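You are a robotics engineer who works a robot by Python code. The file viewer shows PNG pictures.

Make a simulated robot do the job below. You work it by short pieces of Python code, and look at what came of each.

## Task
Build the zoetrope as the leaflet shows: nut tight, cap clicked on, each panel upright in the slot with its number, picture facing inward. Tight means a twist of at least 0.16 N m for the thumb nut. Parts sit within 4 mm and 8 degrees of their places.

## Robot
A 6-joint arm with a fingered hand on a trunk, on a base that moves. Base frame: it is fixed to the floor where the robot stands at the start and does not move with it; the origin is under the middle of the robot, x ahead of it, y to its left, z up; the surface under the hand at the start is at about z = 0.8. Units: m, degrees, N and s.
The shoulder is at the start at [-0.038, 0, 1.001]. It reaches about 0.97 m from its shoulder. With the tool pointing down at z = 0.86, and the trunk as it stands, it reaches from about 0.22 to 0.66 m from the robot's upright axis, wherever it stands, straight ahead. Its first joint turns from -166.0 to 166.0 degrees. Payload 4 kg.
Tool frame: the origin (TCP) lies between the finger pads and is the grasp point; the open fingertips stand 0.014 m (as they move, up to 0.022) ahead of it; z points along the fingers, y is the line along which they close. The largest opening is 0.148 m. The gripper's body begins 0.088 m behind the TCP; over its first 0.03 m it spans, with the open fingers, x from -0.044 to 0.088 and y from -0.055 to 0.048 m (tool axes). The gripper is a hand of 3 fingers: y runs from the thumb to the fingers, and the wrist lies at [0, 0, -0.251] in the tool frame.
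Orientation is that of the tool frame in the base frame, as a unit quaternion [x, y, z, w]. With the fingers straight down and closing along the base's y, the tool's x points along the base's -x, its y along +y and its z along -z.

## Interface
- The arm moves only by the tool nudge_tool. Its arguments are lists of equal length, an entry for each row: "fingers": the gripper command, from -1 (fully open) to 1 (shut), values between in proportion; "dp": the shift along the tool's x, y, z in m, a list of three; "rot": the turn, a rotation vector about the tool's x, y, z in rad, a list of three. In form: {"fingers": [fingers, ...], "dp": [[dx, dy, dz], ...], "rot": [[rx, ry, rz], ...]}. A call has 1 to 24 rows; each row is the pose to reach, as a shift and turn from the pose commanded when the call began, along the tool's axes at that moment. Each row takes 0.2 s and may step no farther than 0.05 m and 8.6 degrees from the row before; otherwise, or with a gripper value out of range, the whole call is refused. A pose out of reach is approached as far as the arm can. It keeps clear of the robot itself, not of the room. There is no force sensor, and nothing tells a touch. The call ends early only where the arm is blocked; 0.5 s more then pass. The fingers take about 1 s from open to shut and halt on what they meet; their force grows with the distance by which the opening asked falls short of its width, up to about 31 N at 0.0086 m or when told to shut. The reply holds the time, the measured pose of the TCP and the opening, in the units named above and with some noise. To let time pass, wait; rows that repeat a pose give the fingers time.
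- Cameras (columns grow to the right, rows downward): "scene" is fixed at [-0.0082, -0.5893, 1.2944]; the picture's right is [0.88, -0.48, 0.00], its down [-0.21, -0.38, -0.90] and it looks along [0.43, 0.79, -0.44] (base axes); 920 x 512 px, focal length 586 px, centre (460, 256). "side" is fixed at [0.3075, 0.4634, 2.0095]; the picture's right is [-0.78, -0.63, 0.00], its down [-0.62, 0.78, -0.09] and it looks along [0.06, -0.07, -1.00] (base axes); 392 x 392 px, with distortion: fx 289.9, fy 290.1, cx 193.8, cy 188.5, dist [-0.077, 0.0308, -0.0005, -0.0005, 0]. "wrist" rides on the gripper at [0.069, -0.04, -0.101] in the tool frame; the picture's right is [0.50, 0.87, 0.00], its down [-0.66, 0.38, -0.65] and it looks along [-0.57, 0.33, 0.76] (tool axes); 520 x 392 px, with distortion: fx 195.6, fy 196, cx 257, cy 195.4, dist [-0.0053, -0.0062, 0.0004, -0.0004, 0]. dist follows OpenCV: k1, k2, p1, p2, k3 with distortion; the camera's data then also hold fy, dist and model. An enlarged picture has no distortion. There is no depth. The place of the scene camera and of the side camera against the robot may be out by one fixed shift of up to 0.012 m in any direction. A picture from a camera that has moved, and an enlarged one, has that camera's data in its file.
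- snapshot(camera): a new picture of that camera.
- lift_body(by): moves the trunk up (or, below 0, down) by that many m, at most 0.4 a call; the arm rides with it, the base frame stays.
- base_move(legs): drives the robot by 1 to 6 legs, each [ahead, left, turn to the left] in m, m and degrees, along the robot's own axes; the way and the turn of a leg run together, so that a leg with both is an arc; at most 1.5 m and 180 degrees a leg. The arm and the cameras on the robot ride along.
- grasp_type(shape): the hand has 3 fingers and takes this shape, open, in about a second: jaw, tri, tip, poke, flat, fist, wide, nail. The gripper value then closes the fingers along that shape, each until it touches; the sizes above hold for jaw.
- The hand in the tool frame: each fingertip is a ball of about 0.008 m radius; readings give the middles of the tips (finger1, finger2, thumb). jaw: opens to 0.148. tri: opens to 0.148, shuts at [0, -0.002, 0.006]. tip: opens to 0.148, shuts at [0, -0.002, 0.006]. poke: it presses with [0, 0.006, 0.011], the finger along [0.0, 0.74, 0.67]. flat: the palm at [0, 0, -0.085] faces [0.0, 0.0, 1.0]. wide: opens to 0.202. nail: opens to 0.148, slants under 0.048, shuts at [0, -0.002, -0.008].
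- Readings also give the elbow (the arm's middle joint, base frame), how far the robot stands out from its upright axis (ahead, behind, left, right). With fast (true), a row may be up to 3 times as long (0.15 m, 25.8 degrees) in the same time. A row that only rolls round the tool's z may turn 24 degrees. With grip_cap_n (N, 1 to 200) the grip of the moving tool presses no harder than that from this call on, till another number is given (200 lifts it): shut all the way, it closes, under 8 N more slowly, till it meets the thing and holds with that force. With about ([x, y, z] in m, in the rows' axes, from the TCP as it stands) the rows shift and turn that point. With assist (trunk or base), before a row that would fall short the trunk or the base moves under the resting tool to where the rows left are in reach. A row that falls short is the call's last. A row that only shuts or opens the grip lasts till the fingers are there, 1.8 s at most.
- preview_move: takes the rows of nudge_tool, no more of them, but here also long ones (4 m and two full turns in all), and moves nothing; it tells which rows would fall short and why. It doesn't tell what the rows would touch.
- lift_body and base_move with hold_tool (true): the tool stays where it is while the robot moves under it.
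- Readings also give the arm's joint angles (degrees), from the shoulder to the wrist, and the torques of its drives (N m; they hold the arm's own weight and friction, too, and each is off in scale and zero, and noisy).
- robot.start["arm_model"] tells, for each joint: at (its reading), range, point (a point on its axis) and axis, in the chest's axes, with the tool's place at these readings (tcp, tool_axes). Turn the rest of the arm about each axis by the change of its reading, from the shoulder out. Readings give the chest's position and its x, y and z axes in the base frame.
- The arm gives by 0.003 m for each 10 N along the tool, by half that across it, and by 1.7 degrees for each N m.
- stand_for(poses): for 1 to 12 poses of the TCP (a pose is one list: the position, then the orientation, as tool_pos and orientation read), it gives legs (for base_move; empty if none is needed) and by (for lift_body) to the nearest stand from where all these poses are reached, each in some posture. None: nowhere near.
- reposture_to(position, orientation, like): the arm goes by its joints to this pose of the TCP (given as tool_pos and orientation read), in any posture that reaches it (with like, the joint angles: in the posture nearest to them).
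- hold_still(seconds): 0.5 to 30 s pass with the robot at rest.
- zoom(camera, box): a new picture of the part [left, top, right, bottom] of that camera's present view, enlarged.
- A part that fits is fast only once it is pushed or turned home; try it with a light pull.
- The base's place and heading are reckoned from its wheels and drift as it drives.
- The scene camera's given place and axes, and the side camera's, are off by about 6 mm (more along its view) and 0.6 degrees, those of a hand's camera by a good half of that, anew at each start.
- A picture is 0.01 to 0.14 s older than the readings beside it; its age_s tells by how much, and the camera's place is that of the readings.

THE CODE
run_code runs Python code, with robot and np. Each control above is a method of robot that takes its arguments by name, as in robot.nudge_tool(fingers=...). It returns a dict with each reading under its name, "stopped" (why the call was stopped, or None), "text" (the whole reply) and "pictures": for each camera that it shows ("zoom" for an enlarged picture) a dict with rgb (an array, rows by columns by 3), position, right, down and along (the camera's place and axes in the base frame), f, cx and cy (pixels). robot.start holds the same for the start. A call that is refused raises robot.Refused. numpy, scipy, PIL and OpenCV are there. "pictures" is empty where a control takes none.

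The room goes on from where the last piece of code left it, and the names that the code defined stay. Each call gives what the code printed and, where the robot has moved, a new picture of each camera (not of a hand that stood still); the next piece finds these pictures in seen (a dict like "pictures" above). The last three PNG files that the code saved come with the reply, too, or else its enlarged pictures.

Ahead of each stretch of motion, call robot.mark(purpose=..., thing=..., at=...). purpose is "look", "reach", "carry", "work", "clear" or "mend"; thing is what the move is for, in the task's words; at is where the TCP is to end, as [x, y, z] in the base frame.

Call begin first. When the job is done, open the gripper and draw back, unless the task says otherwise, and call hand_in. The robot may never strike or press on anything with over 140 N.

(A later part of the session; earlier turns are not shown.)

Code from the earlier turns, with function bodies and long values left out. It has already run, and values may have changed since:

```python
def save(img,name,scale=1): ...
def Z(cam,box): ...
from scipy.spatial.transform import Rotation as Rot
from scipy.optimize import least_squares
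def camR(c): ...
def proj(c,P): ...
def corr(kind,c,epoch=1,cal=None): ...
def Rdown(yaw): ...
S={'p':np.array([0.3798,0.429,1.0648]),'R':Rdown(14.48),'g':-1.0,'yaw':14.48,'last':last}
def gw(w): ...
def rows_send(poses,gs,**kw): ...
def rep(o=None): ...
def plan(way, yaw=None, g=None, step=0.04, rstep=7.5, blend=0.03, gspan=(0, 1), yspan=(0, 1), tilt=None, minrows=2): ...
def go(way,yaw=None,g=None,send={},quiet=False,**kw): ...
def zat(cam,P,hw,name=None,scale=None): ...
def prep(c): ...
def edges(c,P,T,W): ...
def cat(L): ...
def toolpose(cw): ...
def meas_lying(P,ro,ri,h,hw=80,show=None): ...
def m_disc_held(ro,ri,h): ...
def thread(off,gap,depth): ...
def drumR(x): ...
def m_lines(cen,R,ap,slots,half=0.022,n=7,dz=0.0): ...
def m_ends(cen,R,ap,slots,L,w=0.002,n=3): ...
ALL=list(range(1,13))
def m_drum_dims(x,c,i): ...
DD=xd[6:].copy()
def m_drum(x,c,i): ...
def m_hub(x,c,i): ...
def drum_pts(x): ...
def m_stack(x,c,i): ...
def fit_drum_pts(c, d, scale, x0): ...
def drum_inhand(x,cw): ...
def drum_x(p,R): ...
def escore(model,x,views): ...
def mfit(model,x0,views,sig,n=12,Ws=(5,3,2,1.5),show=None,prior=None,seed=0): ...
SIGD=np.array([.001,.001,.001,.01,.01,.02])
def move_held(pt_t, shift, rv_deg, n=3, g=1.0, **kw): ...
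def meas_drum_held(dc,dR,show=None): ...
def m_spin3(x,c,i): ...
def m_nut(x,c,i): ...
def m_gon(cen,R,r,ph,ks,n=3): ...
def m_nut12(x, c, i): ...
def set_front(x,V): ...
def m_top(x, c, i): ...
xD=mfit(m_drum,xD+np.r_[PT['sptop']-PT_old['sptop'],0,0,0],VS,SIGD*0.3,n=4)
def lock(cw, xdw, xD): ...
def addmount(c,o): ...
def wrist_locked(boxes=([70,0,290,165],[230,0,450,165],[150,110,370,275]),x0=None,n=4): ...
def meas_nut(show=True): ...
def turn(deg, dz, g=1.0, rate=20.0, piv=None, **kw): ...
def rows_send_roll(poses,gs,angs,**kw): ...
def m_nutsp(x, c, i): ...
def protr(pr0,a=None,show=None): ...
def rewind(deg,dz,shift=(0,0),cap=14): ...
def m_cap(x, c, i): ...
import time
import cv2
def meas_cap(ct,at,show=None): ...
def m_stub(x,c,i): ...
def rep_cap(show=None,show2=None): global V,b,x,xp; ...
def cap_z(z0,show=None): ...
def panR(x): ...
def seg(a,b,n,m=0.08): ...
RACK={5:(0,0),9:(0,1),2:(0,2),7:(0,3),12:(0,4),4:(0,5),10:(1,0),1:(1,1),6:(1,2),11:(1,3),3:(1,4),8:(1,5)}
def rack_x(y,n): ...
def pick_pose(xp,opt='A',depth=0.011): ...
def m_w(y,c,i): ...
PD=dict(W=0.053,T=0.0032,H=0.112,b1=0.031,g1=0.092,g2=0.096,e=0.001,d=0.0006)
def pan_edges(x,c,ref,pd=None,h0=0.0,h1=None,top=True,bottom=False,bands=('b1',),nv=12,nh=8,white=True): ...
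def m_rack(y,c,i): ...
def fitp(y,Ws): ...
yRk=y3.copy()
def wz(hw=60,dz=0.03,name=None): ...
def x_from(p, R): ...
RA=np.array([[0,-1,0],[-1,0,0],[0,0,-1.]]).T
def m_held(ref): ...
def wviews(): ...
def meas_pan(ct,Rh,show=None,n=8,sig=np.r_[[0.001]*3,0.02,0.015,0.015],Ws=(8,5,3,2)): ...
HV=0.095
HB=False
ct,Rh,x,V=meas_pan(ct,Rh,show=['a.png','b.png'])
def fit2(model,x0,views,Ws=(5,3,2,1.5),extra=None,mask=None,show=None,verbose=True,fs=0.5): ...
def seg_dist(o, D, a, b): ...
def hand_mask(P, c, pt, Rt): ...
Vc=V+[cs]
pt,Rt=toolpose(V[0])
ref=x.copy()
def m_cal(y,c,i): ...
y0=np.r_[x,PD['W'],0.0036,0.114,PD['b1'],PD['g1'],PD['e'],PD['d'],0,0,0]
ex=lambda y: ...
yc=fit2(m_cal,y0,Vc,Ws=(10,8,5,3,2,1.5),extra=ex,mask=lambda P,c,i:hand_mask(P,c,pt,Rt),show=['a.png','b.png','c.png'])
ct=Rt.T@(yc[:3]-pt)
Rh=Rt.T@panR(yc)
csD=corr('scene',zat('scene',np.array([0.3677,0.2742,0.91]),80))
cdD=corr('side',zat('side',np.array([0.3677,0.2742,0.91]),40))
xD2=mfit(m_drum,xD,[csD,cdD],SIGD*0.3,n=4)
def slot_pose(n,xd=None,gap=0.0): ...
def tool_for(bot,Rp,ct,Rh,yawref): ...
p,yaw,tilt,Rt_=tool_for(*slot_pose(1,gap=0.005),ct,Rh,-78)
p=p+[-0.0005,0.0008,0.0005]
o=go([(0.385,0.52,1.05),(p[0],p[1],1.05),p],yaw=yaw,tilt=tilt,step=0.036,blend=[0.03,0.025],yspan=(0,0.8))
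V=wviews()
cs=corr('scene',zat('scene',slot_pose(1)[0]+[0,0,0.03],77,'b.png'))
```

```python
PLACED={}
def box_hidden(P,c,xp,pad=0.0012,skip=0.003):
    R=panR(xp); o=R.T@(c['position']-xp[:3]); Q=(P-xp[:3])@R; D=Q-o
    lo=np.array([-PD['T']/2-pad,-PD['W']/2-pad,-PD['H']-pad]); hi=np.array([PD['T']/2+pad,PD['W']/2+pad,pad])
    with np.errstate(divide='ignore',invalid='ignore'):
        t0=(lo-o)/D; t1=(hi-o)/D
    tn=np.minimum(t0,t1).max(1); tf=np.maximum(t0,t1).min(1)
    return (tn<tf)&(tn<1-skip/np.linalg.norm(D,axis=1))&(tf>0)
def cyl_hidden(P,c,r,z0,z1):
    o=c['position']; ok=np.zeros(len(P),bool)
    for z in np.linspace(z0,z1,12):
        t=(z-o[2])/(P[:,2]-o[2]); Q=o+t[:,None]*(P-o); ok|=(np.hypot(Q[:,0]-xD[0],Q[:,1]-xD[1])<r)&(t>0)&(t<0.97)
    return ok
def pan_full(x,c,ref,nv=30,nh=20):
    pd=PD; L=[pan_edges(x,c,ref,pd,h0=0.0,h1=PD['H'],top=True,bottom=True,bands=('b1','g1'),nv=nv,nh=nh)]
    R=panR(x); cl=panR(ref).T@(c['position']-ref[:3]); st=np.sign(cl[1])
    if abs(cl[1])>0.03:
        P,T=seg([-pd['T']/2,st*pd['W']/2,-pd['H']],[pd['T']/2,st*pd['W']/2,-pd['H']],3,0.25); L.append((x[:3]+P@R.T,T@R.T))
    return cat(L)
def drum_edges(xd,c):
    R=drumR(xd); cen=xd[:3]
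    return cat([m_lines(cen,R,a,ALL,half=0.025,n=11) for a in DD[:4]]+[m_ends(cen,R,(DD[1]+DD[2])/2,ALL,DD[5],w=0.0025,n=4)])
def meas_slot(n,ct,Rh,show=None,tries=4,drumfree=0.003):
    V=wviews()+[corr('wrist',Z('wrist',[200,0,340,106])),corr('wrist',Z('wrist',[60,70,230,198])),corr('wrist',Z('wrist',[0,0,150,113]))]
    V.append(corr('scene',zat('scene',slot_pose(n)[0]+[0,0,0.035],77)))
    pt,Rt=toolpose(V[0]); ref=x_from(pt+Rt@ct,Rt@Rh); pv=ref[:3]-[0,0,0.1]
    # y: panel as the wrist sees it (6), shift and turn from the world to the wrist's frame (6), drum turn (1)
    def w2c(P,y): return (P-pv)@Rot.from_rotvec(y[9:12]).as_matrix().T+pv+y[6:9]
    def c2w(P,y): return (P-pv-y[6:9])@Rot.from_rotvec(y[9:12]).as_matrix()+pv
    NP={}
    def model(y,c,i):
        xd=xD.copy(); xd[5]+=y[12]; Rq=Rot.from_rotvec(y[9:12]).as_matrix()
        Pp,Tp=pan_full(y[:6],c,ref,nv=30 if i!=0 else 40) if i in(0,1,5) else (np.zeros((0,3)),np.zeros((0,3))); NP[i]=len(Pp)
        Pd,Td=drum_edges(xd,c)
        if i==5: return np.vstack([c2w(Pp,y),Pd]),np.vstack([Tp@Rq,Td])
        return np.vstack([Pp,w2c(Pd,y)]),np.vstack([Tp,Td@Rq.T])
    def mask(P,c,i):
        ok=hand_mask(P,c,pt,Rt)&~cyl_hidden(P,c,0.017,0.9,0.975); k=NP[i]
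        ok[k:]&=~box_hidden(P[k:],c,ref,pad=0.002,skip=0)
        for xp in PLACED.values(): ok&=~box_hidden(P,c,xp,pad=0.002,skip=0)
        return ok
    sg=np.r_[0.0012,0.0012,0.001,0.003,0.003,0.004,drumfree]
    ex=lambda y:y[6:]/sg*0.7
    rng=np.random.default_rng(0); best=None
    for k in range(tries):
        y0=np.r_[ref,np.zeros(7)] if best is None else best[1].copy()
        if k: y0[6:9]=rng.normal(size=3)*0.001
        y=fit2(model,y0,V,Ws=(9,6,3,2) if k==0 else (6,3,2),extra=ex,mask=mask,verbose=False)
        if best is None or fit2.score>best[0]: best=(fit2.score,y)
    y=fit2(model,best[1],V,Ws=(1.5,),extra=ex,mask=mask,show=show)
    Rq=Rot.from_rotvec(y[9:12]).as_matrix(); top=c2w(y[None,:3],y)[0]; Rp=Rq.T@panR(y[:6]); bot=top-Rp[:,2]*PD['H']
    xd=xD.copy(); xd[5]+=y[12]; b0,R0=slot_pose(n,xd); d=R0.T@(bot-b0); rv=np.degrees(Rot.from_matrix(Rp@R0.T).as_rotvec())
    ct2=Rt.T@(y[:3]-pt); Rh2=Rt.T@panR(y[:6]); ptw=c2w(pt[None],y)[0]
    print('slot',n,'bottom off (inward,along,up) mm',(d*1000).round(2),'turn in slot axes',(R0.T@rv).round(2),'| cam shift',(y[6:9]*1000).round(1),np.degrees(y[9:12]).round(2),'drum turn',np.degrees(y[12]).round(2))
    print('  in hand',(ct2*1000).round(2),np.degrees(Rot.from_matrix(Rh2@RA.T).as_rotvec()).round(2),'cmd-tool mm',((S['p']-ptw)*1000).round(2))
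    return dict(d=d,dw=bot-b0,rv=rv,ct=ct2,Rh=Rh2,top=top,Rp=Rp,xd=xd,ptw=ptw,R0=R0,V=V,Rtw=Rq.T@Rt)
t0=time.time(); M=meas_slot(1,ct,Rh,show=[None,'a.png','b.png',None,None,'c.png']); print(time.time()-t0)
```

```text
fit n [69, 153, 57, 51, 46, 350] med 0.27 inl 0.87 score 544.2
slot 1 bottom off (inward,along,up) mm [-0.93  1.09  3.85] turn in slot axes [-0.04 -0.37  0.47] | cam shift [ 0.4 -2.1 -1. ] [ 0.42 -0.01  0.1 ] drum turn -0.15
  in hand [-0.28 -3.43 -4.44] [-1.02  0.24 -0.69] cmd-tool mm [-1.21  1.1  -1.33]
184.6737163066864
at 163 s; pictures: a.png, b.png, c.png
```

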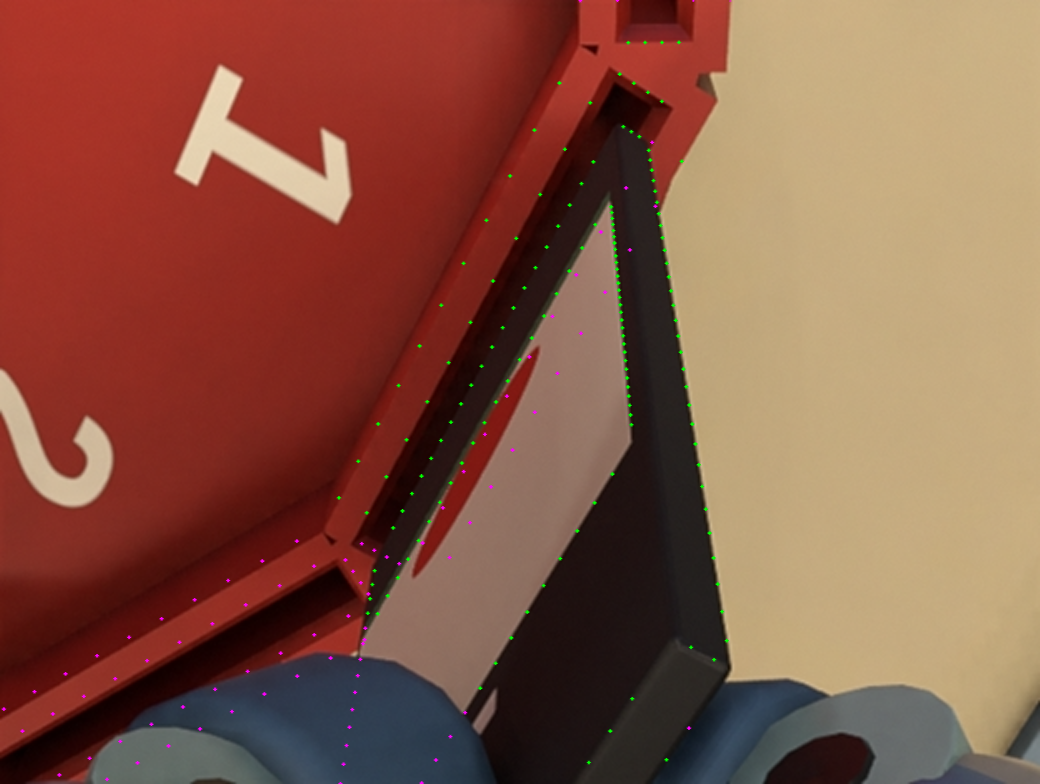

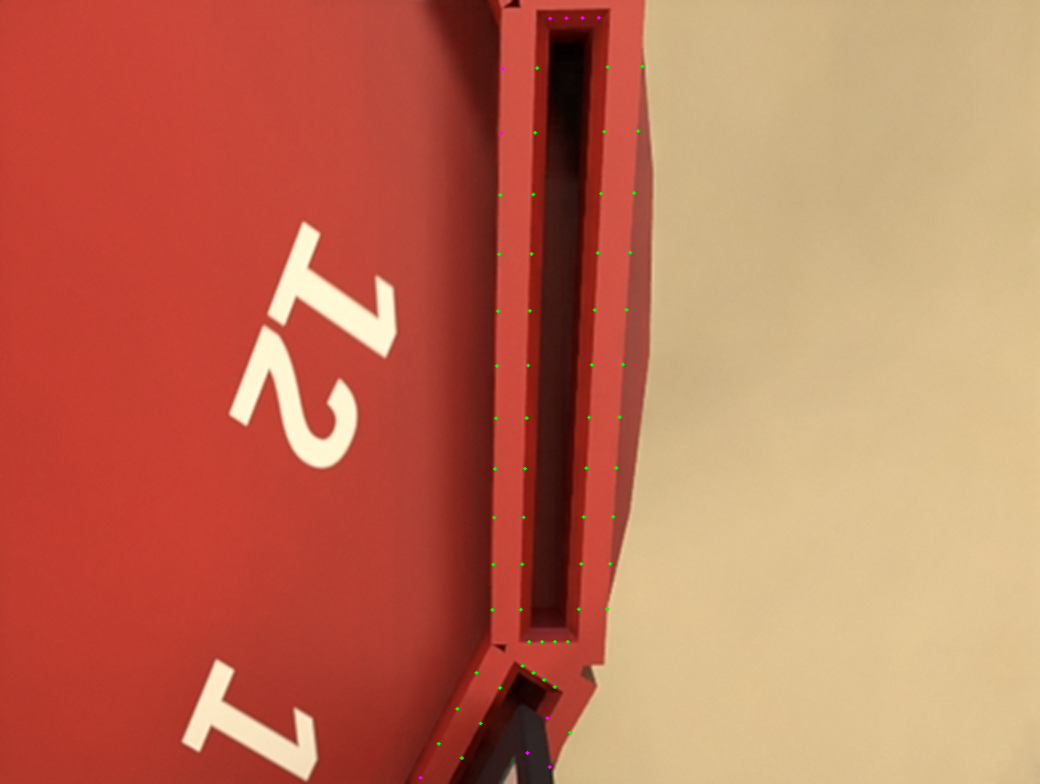

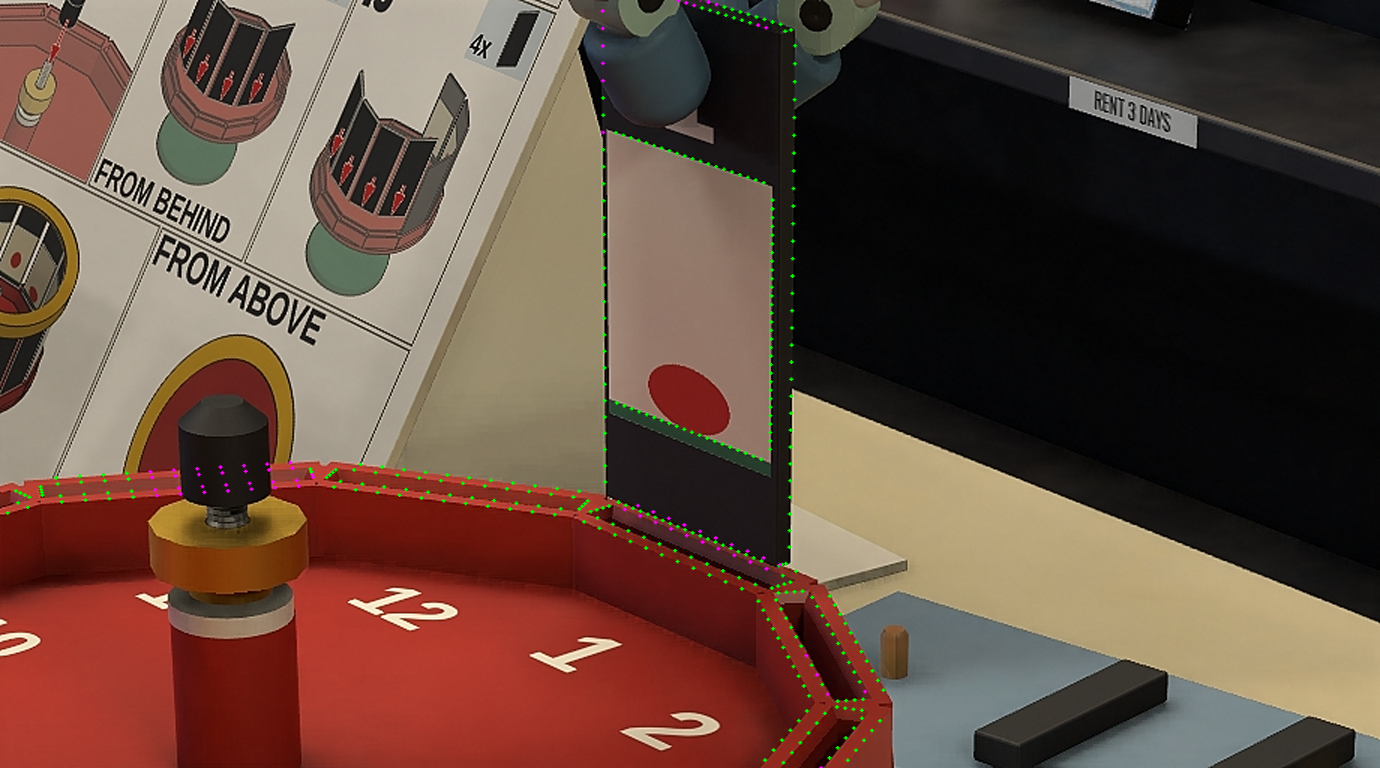

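```python
w=robot.snapshot(camera='wrist')['pictures']['wrist']; im=w['rgb'].copy()
THUMB=np.array([(55,340),(100,240),(133,190),(138,167),(172,163),(205,158),(224,150),(244,149),(254,160),(252,175),(243,188),(228,197),(186,217),(176,280),(165,345),(150,392),(0,392)])
FING=np.array([(240,392),(243,205),(262,184),(279,158),(290,151),(306,156),(330,168),(367,170),(375,195),(465,335),(520,392),(360,392),(345,260),(322,212),(292,198),(277,200),(281,392)])
im=cv2.resize(im,None,fx=2.4,fy=2.4,interpolation=cv2.INTER_CUBIC)
for P in (THUMB,FING): cv2.polylines(im,[np.round((P+.5)*2.4-.5).astype(np.int32)],True,(0,255,0),1)
save(im,'a.png')
```

```text
at 163 s; pictures: a.png
```

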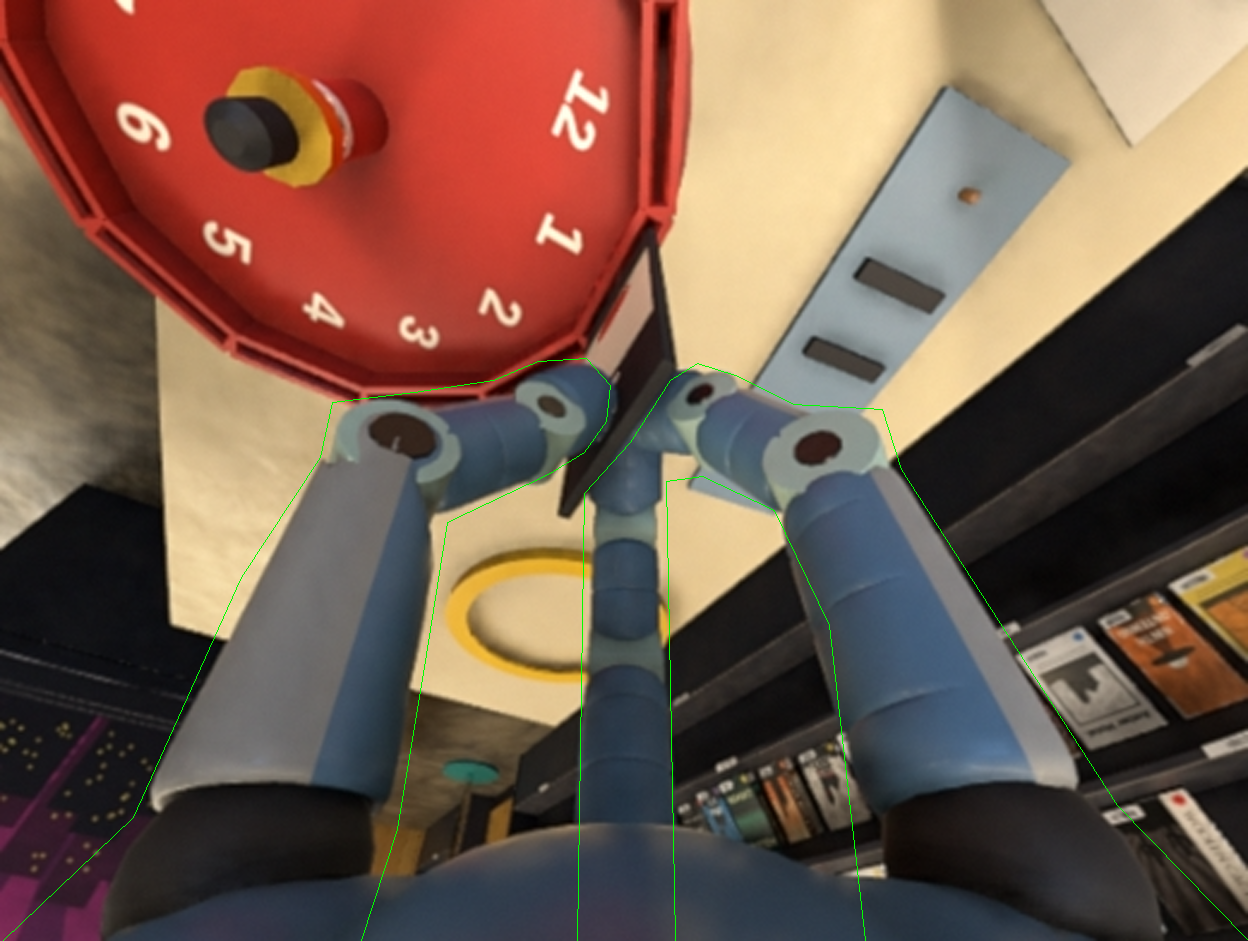

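```python
MT=np.zeros((392,520),np.uint8); cv2.fillPoly(MT,[THUMB.astype(np.int32)],1); MF=np.zeros((392,520),np.uint8); cv2.fillPoly(MF,[FING.astype(np.int32)],1)
def in_poly(Mk,cfull,P):
    u=np.round(np.atleast_2d(proj(cfull,P))).astype(int); ok=(u[:,0]>=0)&(u[:,0]<520)&(u[:,1]>=0)&(u[:,1]<392); r=np.zeros(len(P),bool); r[ok]=Mk[u[ok,1],u[ok,0]]>0; return r
def rotm(r):
    t=np.sqrt(r@r); K=np.array([[0,-r[2],r[1]],[r[2],0,-r[0]],[-r[1],r[0],0]])
    return np.eye(3)+K+K@K/2 if t<1e-6 else np.eye(3)+np.sin(t)/t*K+(1-np.cos(t))/t/t*K@K
def inimg(c,P,m=4):
    u=np.atleast_2d(proj(c,P)); H,W=c['rgb'].shape[:2]; return (u[:,0]>m)&(u[:,0]<W-m)&(u[:,1]>m)&(u[:,1]<H-m)&((P-c['position'])@c['along']>0.02)
class GF:
    # groups: (view, body, P, T); xf(y) -> {body:(R,t)} rigid moves of the groups' points
    def __init__(s,G,xf,prior):
        s.G=[g for g in G if len(g[2])]; s.xf=xf; s.prior=prior; s.C=[(camR(g[0]),g[0]['position'],g[0]['f'],g[0].get('fy',g[0]['f']),g[0]['cx'],g[0]['cy']) for g in s.G]
    def uv(s,y):
        X=s.xf(y); U=[]
        for (c,b,P,T),(Rc,o,f,fy,cx,cy) in zip(s.G,s.C):
            R,t=X[b]; q=P@(Rc@R).T+Rc@(t-o); U.append(np.c_[f*q[:,0]/q[:,2]+cx,fy*q[:,1]/q[:,2]+cy])
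        return np.vstack(U)
    def find(s,y,W):
        X=s.xf(y); E=[edges(c,P@X[b][0].T+X[b][1],T@X[b][0].T,W) for c,b,P,T in s.G]
        return [np.concatenate([e[k] for e in E]) for k in range(3)]
    def run(s,y,Ws):
        y=y.copy()
        for W in Ws:
            e,n,ok=s.find(y,W); sc=max(0.45,W/5); f=lambda z:((s.uv(z)-e)*n).sum(1)[ok]
            r0=f(y); p0=s.prior(y); I=np.eye(len(y))*1e-5
            J=np.array([(f(y+d)-r0)/1e-5 for d in I]).T; Jp=np.array([(s.prior(y+d)-p0)/1e-5 for d in I]).T; dy=np.zeros(len(y))
            for it in range(8):
                r=r0+J@dy; w=1/(1+(r/sc)**2); A=J.T@(J*w[:,None])+Jp.T@Jp; dy=-np.linalg.solve(A+1e-3*np.eye(len(y)),J.T@(w*r0)+Jp.T@p0)
            y+=dy
        r=f(y); s.ok=ok; s.r=r; s.A=A; s.score=np.exp(-0.5*(r/0.55)**2).sum()-0.5*(s.prior(y)**2).sum(); return y
    def multi(s,y0,sig,n=12,Ws=(7,4,2.5,1.5),seed=0):
        rng=np.random.default_rng(seed); best=None
        for k in range(n):
            c0=y0 if (best is None or k%3==1) else best[1]
            y=s.run(c0+(rng.normal(size=len(y0))*sig if k else 0),Ws)
            if best is None or s.score>best[0]: best=(s.score,y)
        y=s.run(best[1],(1.5,1.5)); s.info='n %d/%d med %.2f inl %.2f score %.0f'%(s.ok.sum(),len(s.ok),np.median(np.abs(s.r)),(np.abs(s.r)<0.8).mean(),s.score); return y
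    def draw(s,y,c,sc):
        U=s.uv(y); im=cv2.resize(c['rgb'],None,fx=sc,fy=sc,interpolation=cv2.INTER_CUBIC); k=0; rr=np.full(len(U),9.); rr[s.ok]=np.abs(s.r)
        for g in s.G:
            for j in range(k,k+len(g[2])):
                if g[0] is c and np.abs(U[j]).max()<5000: cv2.circle(im,tuple(np.round(((U[j]+.5)*sc-.5)*16).astype(int).tolist()),18,(0,255,0) if rr[j]<0.8 else (255,0,255),-1,cv2.LINE_AA,4)
            k+=len(g[2])
        return im
def tile(ims,name):
    h=max(i.shape[0] for i in ims); save(np.hstack([np.pad(i,((0,h-i.shape[0]),(0,4),(0,0))) for i in ims]),name)
def about(r,t,p): R=rotm(r); return R,p-R@p+t
def comp(A,B): return A[0]@B[0],A[0]@B[1]+A[1]
def inv(A): return A[0].T,-A[0].T@A[1]
def pan_groups(V,cf,ref,body,pt,Rt,others=True):
    G=[]
    for c in V:
        P,T=pan_full(ref,c,ref,nv=40,nh=24); ok=inimg(c,P)
        if c['rgb'].shape[1]<800: ok&=~in_poly(MT,cf,P)
        else: ok&=hand_mask(P,c,pt,Rt)&~cyl_hidden(P,c,0.017,0.9,0.975)
        if others:
            for xp in PLACED.values(): ok&=~box_hidden(P,c,xp,pad=0.0025,skip=0)
        G.append((c,body,P[ok],T[ok]))
    return G
def meas_hand(ct,Rh,show=None,n=10):
    cf=corr('wrist',robot.snapshot(camera='wrist')['pictures']['wrist']); V=wviews(); pt,Rt=toolpose(V[0]); ref=x_from(pt+Rt@ct,Rt@Rh); pc=ref[:3]-panR(ref)[:,2]*0.012
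    F=GF(pan_groups(V,cf,ref,'p',pt,Rt,others=False),lambda y:{'p':about(y[3:6],y[:3],pc)},lambda y:y/np.r_[[0.003]*3,[0.06]*3])
    y=F.multi(np.zeros(6),np.r_[[0.0008]*3,[0.012]*3],n=n); R,t=F.xf(y)['p']; ct2=Rt.T@(R@ref[:3]+t-pt); Rh2=Rt.T@R@panR(ref)
    print(F.info,'in hand',(ct2*1000).round(2),np.degrees(Rot.from_matrix(Rh2@RA.T).as_rotvec()).round(2),'bottom',((ct2-Rh2[:,2]*PD['H'])*1000).round(2))
    if show: tile([F.draw(y,c,1.3) for c in V],show)
    return ct2,Rh2
def meas_slot(n,ct,Rh,show=None,tries=14,drumfree=0.002):
    cf=corr('wrist',robot.snapshot(camera='wrist')['pictures']['wrist'])
    V=wviews()+[corr('wrist',Z('wrist',[200,0,340,106])),corr('wrist',Z('wrist',[60,70,230,198])),corr('wrist',Z('wrist',[0,0,150,113]))]
    cs=corr('scene',zat('scene',slot_pose(n)[0]+[0,0,0.035],77)); V.append(cs)
    pt,Rt=toolpose(V[0]); ref=x_from(pt+Rt@ct,Rt@Rh); pv=ref[:3]-[0,0,0.1]; pc=ref[:3]-panR(ref)[:,2]*0.012
    G=pan_groups(V[:2],cf,ref,'pw',pt,Rt)+pan_groups([cs],cf,ref,'ps',pt,Rt)
    for i,c in enumerate(V):
        if i==0: continue
        P,T=drum_edges(xD,c); ok=inimg(c,P)&~cyl_hidden(P,c,0.017,0.9,0.975)&~box_hidden(P,c,ref,pad=0.0015 if i<5 else 0.0025,skip=0)
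        if i<5: ok&=~in_poly(MT,cf,P)&~in_poly(MF,cf,P)
        for xp in PLACED.values(): ok&=~box_hidden(P,c,xp,pad=0.0015,skip=0)
        G.append((c,'dw' if i<5 else 'ds',P[ok],T[ok]))
    def xf(y):
        Pw=about(y[3:6],y[:3],pc); Wc=about(y[9:12],y[6:9],pv); D=about(np.array([0,0,y[12]]),np.zeros(3),xD[:3])
        return {'pw':Pw,'ps':comp(inv(Wc),Pw),'dw':comp(Wc,D),'ds':D}
    sg=np.r_[[0.0004]*3,[0.02]*3,0.0012,0.0012,0.001,0.003,0.003,0.004,drumfree]
    F=GF(G,xf,lambda y:y/sg); y=F.multi(np.zeros(13),np.r_[[0]*6,[0.0012]*3,[0.002]*3,0],n=tries); X=xf(y)
    top=X['ps'][0]@ref[:3]+X['ps'][1]; Rp=X['ps'][0]@panR(ref); bot=top-Rp[:,2]*PD['H']
    xd=xD.copy(); xd[5]+=y[12]; b0,R0=slot_pose(n,xd); d=R0.T@(bot-b0); rv=np.degrees(Rot.from_matrix(Rp@R0.T).as_rotvec())
    ct2=Rt.T@(X['pw'][0]@ref[:3]+X['pw'][1]-pt); Rh2=Rt.T@X['pw'][0]@panR(ref); Wi=inv(about(y[9:12],y[6:9],pv)); ptw=Wi[0]@pt+Wi[1]
    print(F.info,'| slot',n,'bottom off (inward,along,up) mm',(d*1000).round(2),'turn in slot axes',(R0.T@rv).round(2))
    print('  cam shift',(y[6:9]*1000).round(1),np.degrees(y[9:12]).round(2),'drum turn',np.degrees(y[12]).round(2),'in hand',(ct2*1000).round(2),np.degrees(Rot.from_matrix(Rh2@RA.T).as_rotvec()).round(2),'cmd-tool mm',((S['p']-ptw)*1000).round(2))
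    if show: tile([F.draw(y,V[1],1.5),F.draw(y,cs,1.15)[:,190:870]],show)
    return dict(d=d,dw=bot-b0,rv=rv,ct=ct2,Rh=Rh2,top=top,Rp=Rp,xd=xd,ptw=ptw,R0=R0,V=V,Rtw=Wi[0]@Rt,F=F,y=y,cmd=S['p'].copy(),Rcmd=S['R'].copy(),yaw=S['yaw'])
t0=time.time(); ct,Rh=meas_hand(ct,Rh,'a.png'); print(time.time()-t0); M=meas_slot(1,ct,Rh,'b.png'); print(time.time()-t0)
tile([M['F'].draw(M['y'],c,1.0) for c in M['V'][2:5]],'c.png')
```

```text
n 240/247 med 0.17 inl 0.95 score 210 in hand [ 0.66 -4.42 -7.29] [-1.3  -0.03 -0.52] bottom [  0.61  -1.93 102.48]
3.4937691688537598
n 904/922 med 0.22 inl 0.89 score 718 | slot 1 bottom off (inward,along,up) mm [-0.87  1.21  3.97] turn in slot axes [-0.34 -0.07  0.2 ]
  cam shift [ 0.1 -1.6  1.7] [-0.17 -0.12  0.27] drum turn -0.15 in hand [ 0.63 -4.36 -7.15] [-1.29 -0.06 -0.59] cmd-tool mm [-1.75  2.57  1.29]
13.308153867721558
at 163 s; pictures: a.png, b.png, c.png
```

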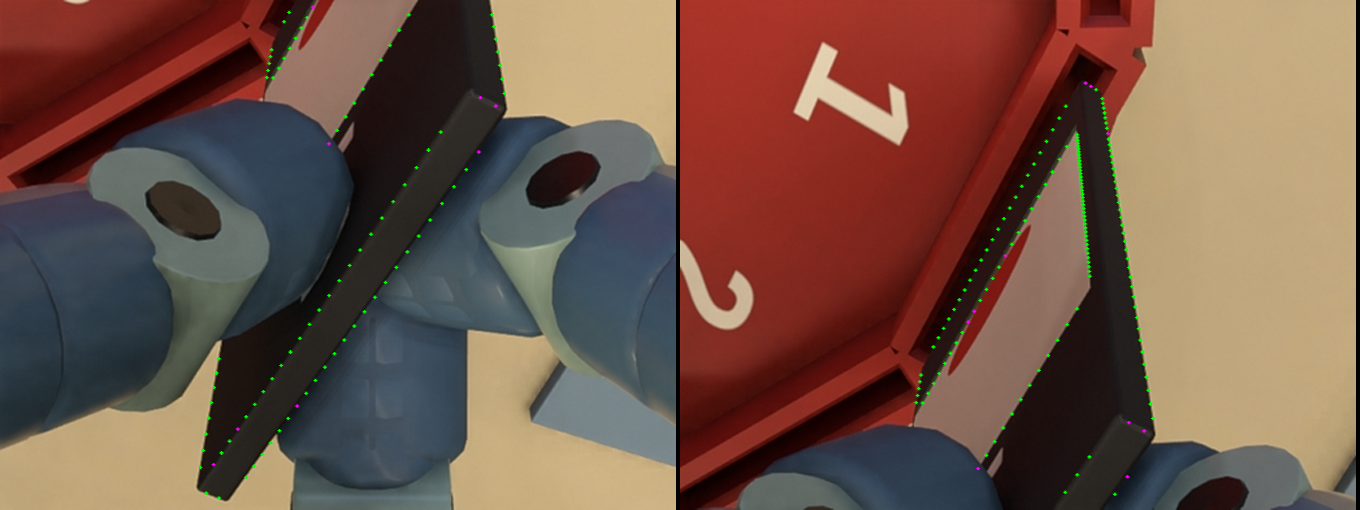

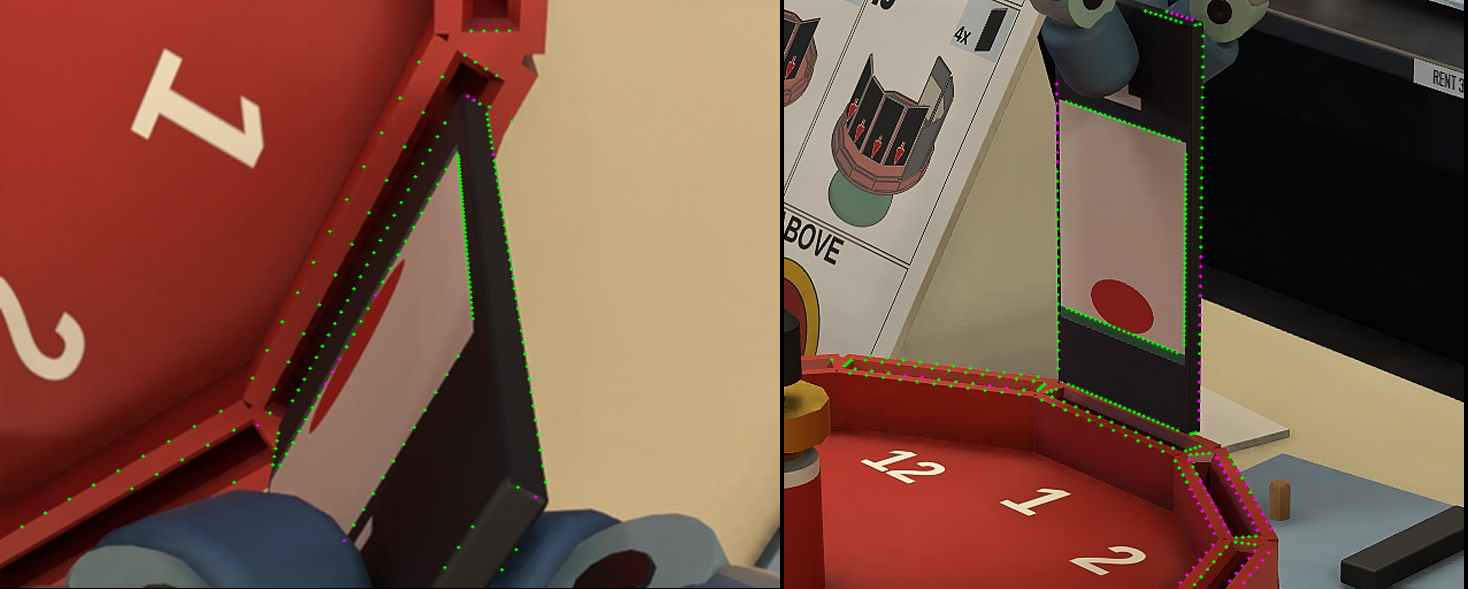

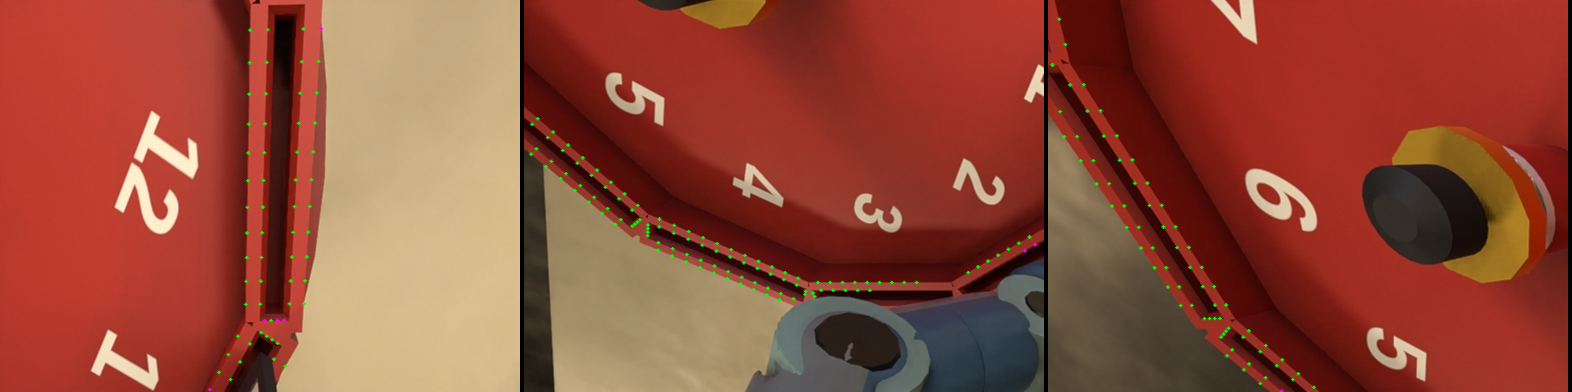

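```python
HIST=[]
def insert(M,depth=0.016,k=0.7,g=1.0):
    d=M['dw'].copy(); p1=S['p']-np.r_[d[:2]*k,0]; gap=M['d'][2]
    zs=[-(gap-0.0015),-(gap+0.002),-(gap+0.007),-(gap+0.012),-(gap+depth)]
    o=rows_send([(p1+[0,0,z],S['R']) for z in zs],[g]*len(zs)); rep(o); return o
HIST.append((1,M)); robot.mark(purpose='carry',thing='panel 1',at=[float(v) for v in S['p']-[0,0,0.02]])
o=insert(M,0.016)
_pf=pan_full
def pan_in(x,c,ref,nv=30,nh=20):
    return pan_edges(x,c,ref,PD,h0=0.0,h1=0.09,top=True,bottom=False,bands=('b1','g1'),nv=nv,nh=nh)
def meas_in(n,ct,Rh,show=None,**kw):
    global pan_full
    pan_full=pan_in
    try:
        ct,Rh=meas_hand(ct,Rh); return meas_slot(n,ct,Rh,show,**kw)
    finally: pan_full=_pf
M2=meas_in(1,M['ct'],M['Rh'],'a.png',drumfree=0.01)
```

```text
t 164.7 cmd [0.48361 0.29952 1.00088] err mm [-1.3 -1.4 -1.6] rot err [-0.02  0.11  0.28] w 0.0031 None
  q [8.3, 0.7, 0.0, 102.5, 1.9, 67.0, -5.9] tau [-0.35, -13.79, -0.4, -6.89, -0.01, -0.02, 0.04] chest [0.0191, 0.2349, 1.0063] tips [[0.0052, 0.0032, 0.0044], [-0.0059, 0.0038, 0.0049], [0.0007, -0.01, 0.0057]]
n 203/212 med 0.20 inl 0.97 score 175 in hand [ 0.7  -4.4  -7.36] [-1.13 -0.17 -0.42] bottom [  0.39  -2.23 102.41]
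n 721/769 med 0.25 inl 0.91 score 561 | slot 1 bottom off (inward,along,up) mm [ -0.13  -0.33 -15.83] turn in slot axes [ 0.01 -0.03  0.05]
  cam shift [0.1 1.3 1.4] [-0.01  0.03  0.8 ] drum turn -0.73 in hand [ 0.64 -4.36 -7.22] [-1.14 -0.23 -0.33] cmd-tool mm [-1.53  2.51  1.17]
at 165 s; pictures: scene, wrist, side, a.png
```

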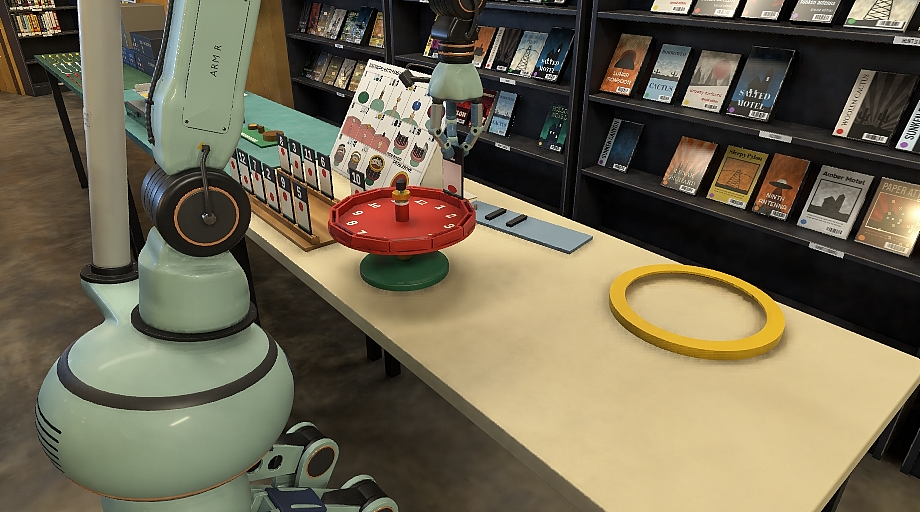

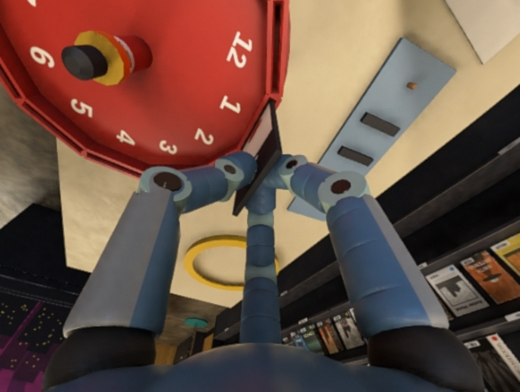

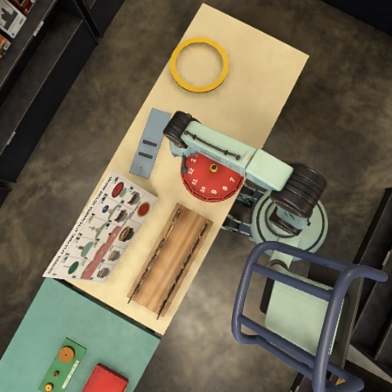

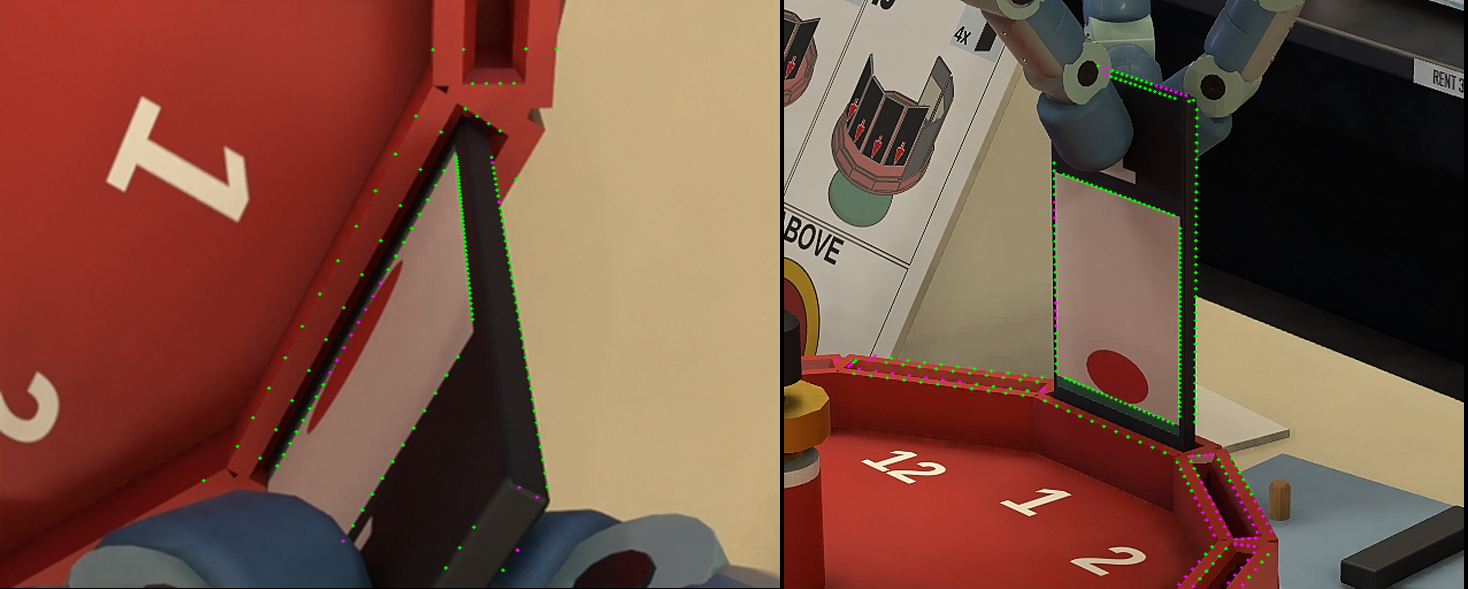

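```python
p1=S['p'].copy(); o=rows_send([(p1+[0,0,z],S['R']) for z in (-0.002,-0.0035)],[1.0]*2); rep(o)
M3=meas_in(1,M2['ct'],M2['Rh'],'a.png',drumfree=0.002)
```

```text
t 165.3 cmd [0.48361 0.29952 0.99738] err mm [-1.  -0.3  0.6] rot err [-0.02  0.11  0.28] w 0.0033 None
  q [8.2, 0.7, 0.0, 102.9, 1.9, 66.6, -5.8] tau [0.03, -12.98, -0.03, -6.11, -0.03, 0.04, -0.01] chest [0.0191, 0.2349, 1.0063] tips [[0.0052, 0.0032, 0.0044], [-0.0059, 0.0038, 0.0049], [0.0007, -0.01, 0.0057]]
n 201/211 med 0.20 inl 0.97 score 174 in hand [ 0.67 -4.36 -7.45] [-0.99 -0.14 -0.68] bottom [  0.41  -2.46 102.33]
n 585/763 med 0.27 inl 0.88 score 441 | slot 1 bottom off (inward,along,up) mm [ -0.03  -0.22 -18.38] turn in slot axes [-0.2  -0.16  0.15]
  cam shift [ 0.2 -0.9  1.1] [-0.05  0.1   0.1 ] drum turn 0.29 in hand [ 0.73 -4.38 -7.54] [-0.98 -0.11 -0.77] cmd-tool mm [-1.39  0.97  0.55]
at 165 s; pictures: scene, wrist, side, a.png
```

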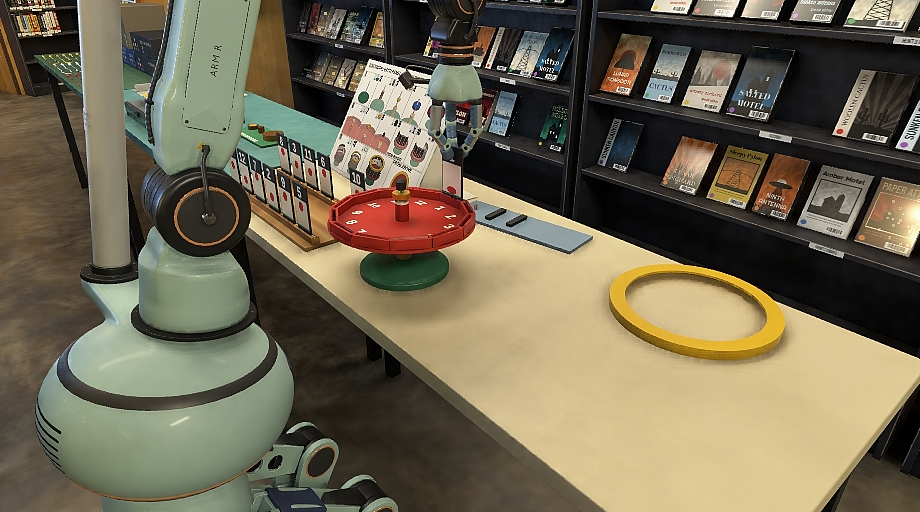

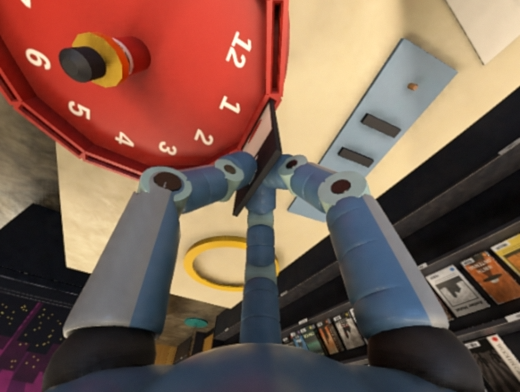

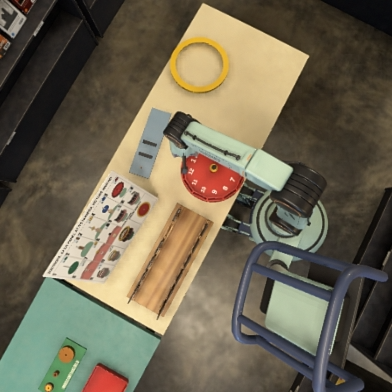

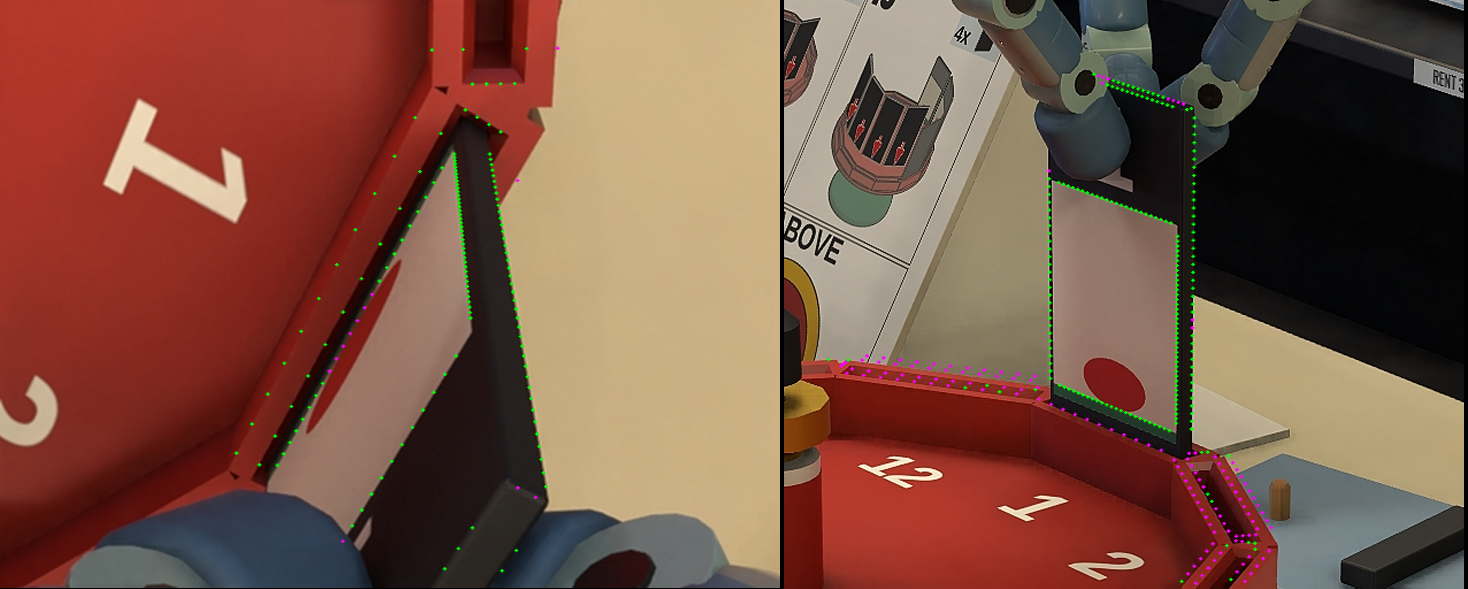

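```python
SEAT=0.016
def slot_x(n,xd=None):
    b,Rp=slot_pose(n,xd,-SEAT); return x_from(b+Rp[:,2]*PD['H'],Rp)
PICKOFF={}
def pick_cmd(n,opt='A'):
    xp=rack_x(yRk,n); az=np.degrees(xp[3]); yaw=az-270 if opt=='A' else az-90
    return xp[:3]-Rdown(yaw)@np.array([0,-0.0038,0])+POFF+[0,0,-0.005],yaw
POFF=np.array([0.0006,0.0018,0]); WOPEN=0.034
def leave_and_reach(nprev,n,opt='A',via=None,ztop=1.045,dry=False):
    p0=S['p'].copy(); pp,yaw=pick_cmd(n,opt); keep=dict(S)
    rel=[(p0,S['R'].copy())]; S['g']=gw(0.024)
    d=pp[:2]-p0[:2]; L=np.linalg.norm(d); u=d/L
    way=[(p0[0],p0[1],ztop)]+(via or [])+[(pp[0],pp[1],0.985),pp]
    poses,gs,y1=plan(way,yaw=yaw,g=gw(WOPEN),tilt=[0,0,0],blend=[0.022]+[0.05]*len(via or [])+[0.04],yspan=(0.1,0.86),gspan=(0.1,0.5),step=0.04,rstep=7.7)
    S.update(keep)
    if dry: return rel+poses
    robot.mark(purpose='clear',thing='panel %d'%nprev,at=[float(p0[0]),float(p0[1]),ztop])
    o=rows_send(rel,[gw(0.024)])
    robot.mark(purpose='reach',thing='panel %d'%n,at=[float(v) for v in pp])
    o=rows_send(poses,gs); S['yaw']=y1; rep(o); return o
def clearance(poses,held=None):
    # least clearance (m) of fingertips/knuckles, or of a held panel's foot, from placed and racked panels and the cap
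    boxes=list(PLACED.values())+[rack_x(yRk,k) for k in INRACK]; out=[]
    for (pa,Ra),(pb,Rb) in zip(poses[:-1],poses[1:]):
        for f in (0.25,0.5,0.75,1):
            p=pa+(pb-pa)*f; R=Rb if f>0.5 else Ra
            if held is None:
                Q=np.array([[r*np.cos(a),r*np.sin(a),z] for a in np.radians([30,150,270]) for r,z in ((0.025,0.006),(0.037,-0.008),(0.052,-0.03))]); rad=0.0095
            else:
                Q=np.array([[x,-0.003,z] for x in np.linspace(-0.027,0.027,5) for z in (0.1025,0.08,0.05,0.02)]); rad=0.002
            Q=p+Q@R.T; best=1
            for xb in boxes:
                q=np.abs((Q-xb[:3])@panR(xb)+[0,0,PD['H']/2])-[PD['T']/2,PD['W']/2,PD['H']/2]; best=min(best,np.linalg.norm(np.maximum(q,0),axis=1).min())
            rr=np.hypot(Q[:,0]-xD[0],Q[:,1]-xD[1]); best=min(best,np.hypot(np.maximum(rr-0.017,0),np.maximum(Q[:,2]-0.972,0)).min(),np.hypot(np.maximum(rr-0.13,0),np.maximum(Q[:,2]-0.9131,0)).min())
            out.append(best-rad)
    return (np.array(out).reshape(-1,4).min(1)*1000).round(0)
INRACK=set(RACK)-{1}; PLACED[1]=slot_x(1)
via=[(0.40,0.41,1.045)]
P=leave_and_reach(1,2,via=via,dry=True); print(len(P),clearance(P)); print(np.array([p for p,R in P]))
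```

```text
15 [ 4.  9. 22. 32. 61. 91. 93. 89. 79. 66. 55. 28.  6.  6.]
[[0.48361 0.29952 0.99738]
 [0.48361 0.29952 1.02172]
 [0.46816 0.31995 1.045  ]
 [0.44367 0.3523  1.045  ]
 [0.41913 0.38459 1.04464]
 [0.39412 0.41634 1.04121]
 [0.36877 0.44722 1.03425]
 [0.34331 0.47756 1.02549]
 [0.31785 0.50791 1.01672]
 [0.29239 0.53826 1.00796]
 [0.26693 0.5686  0.99919]
 [0.24177 0.59858 0.98886]
 [0.22648 0.6168  0.95798]
 [0.2257  0.61773 0.92762]
 [0.2257  0.61773 0.91342]]
at 165 s; pictures: none, as the robot has not moved
```

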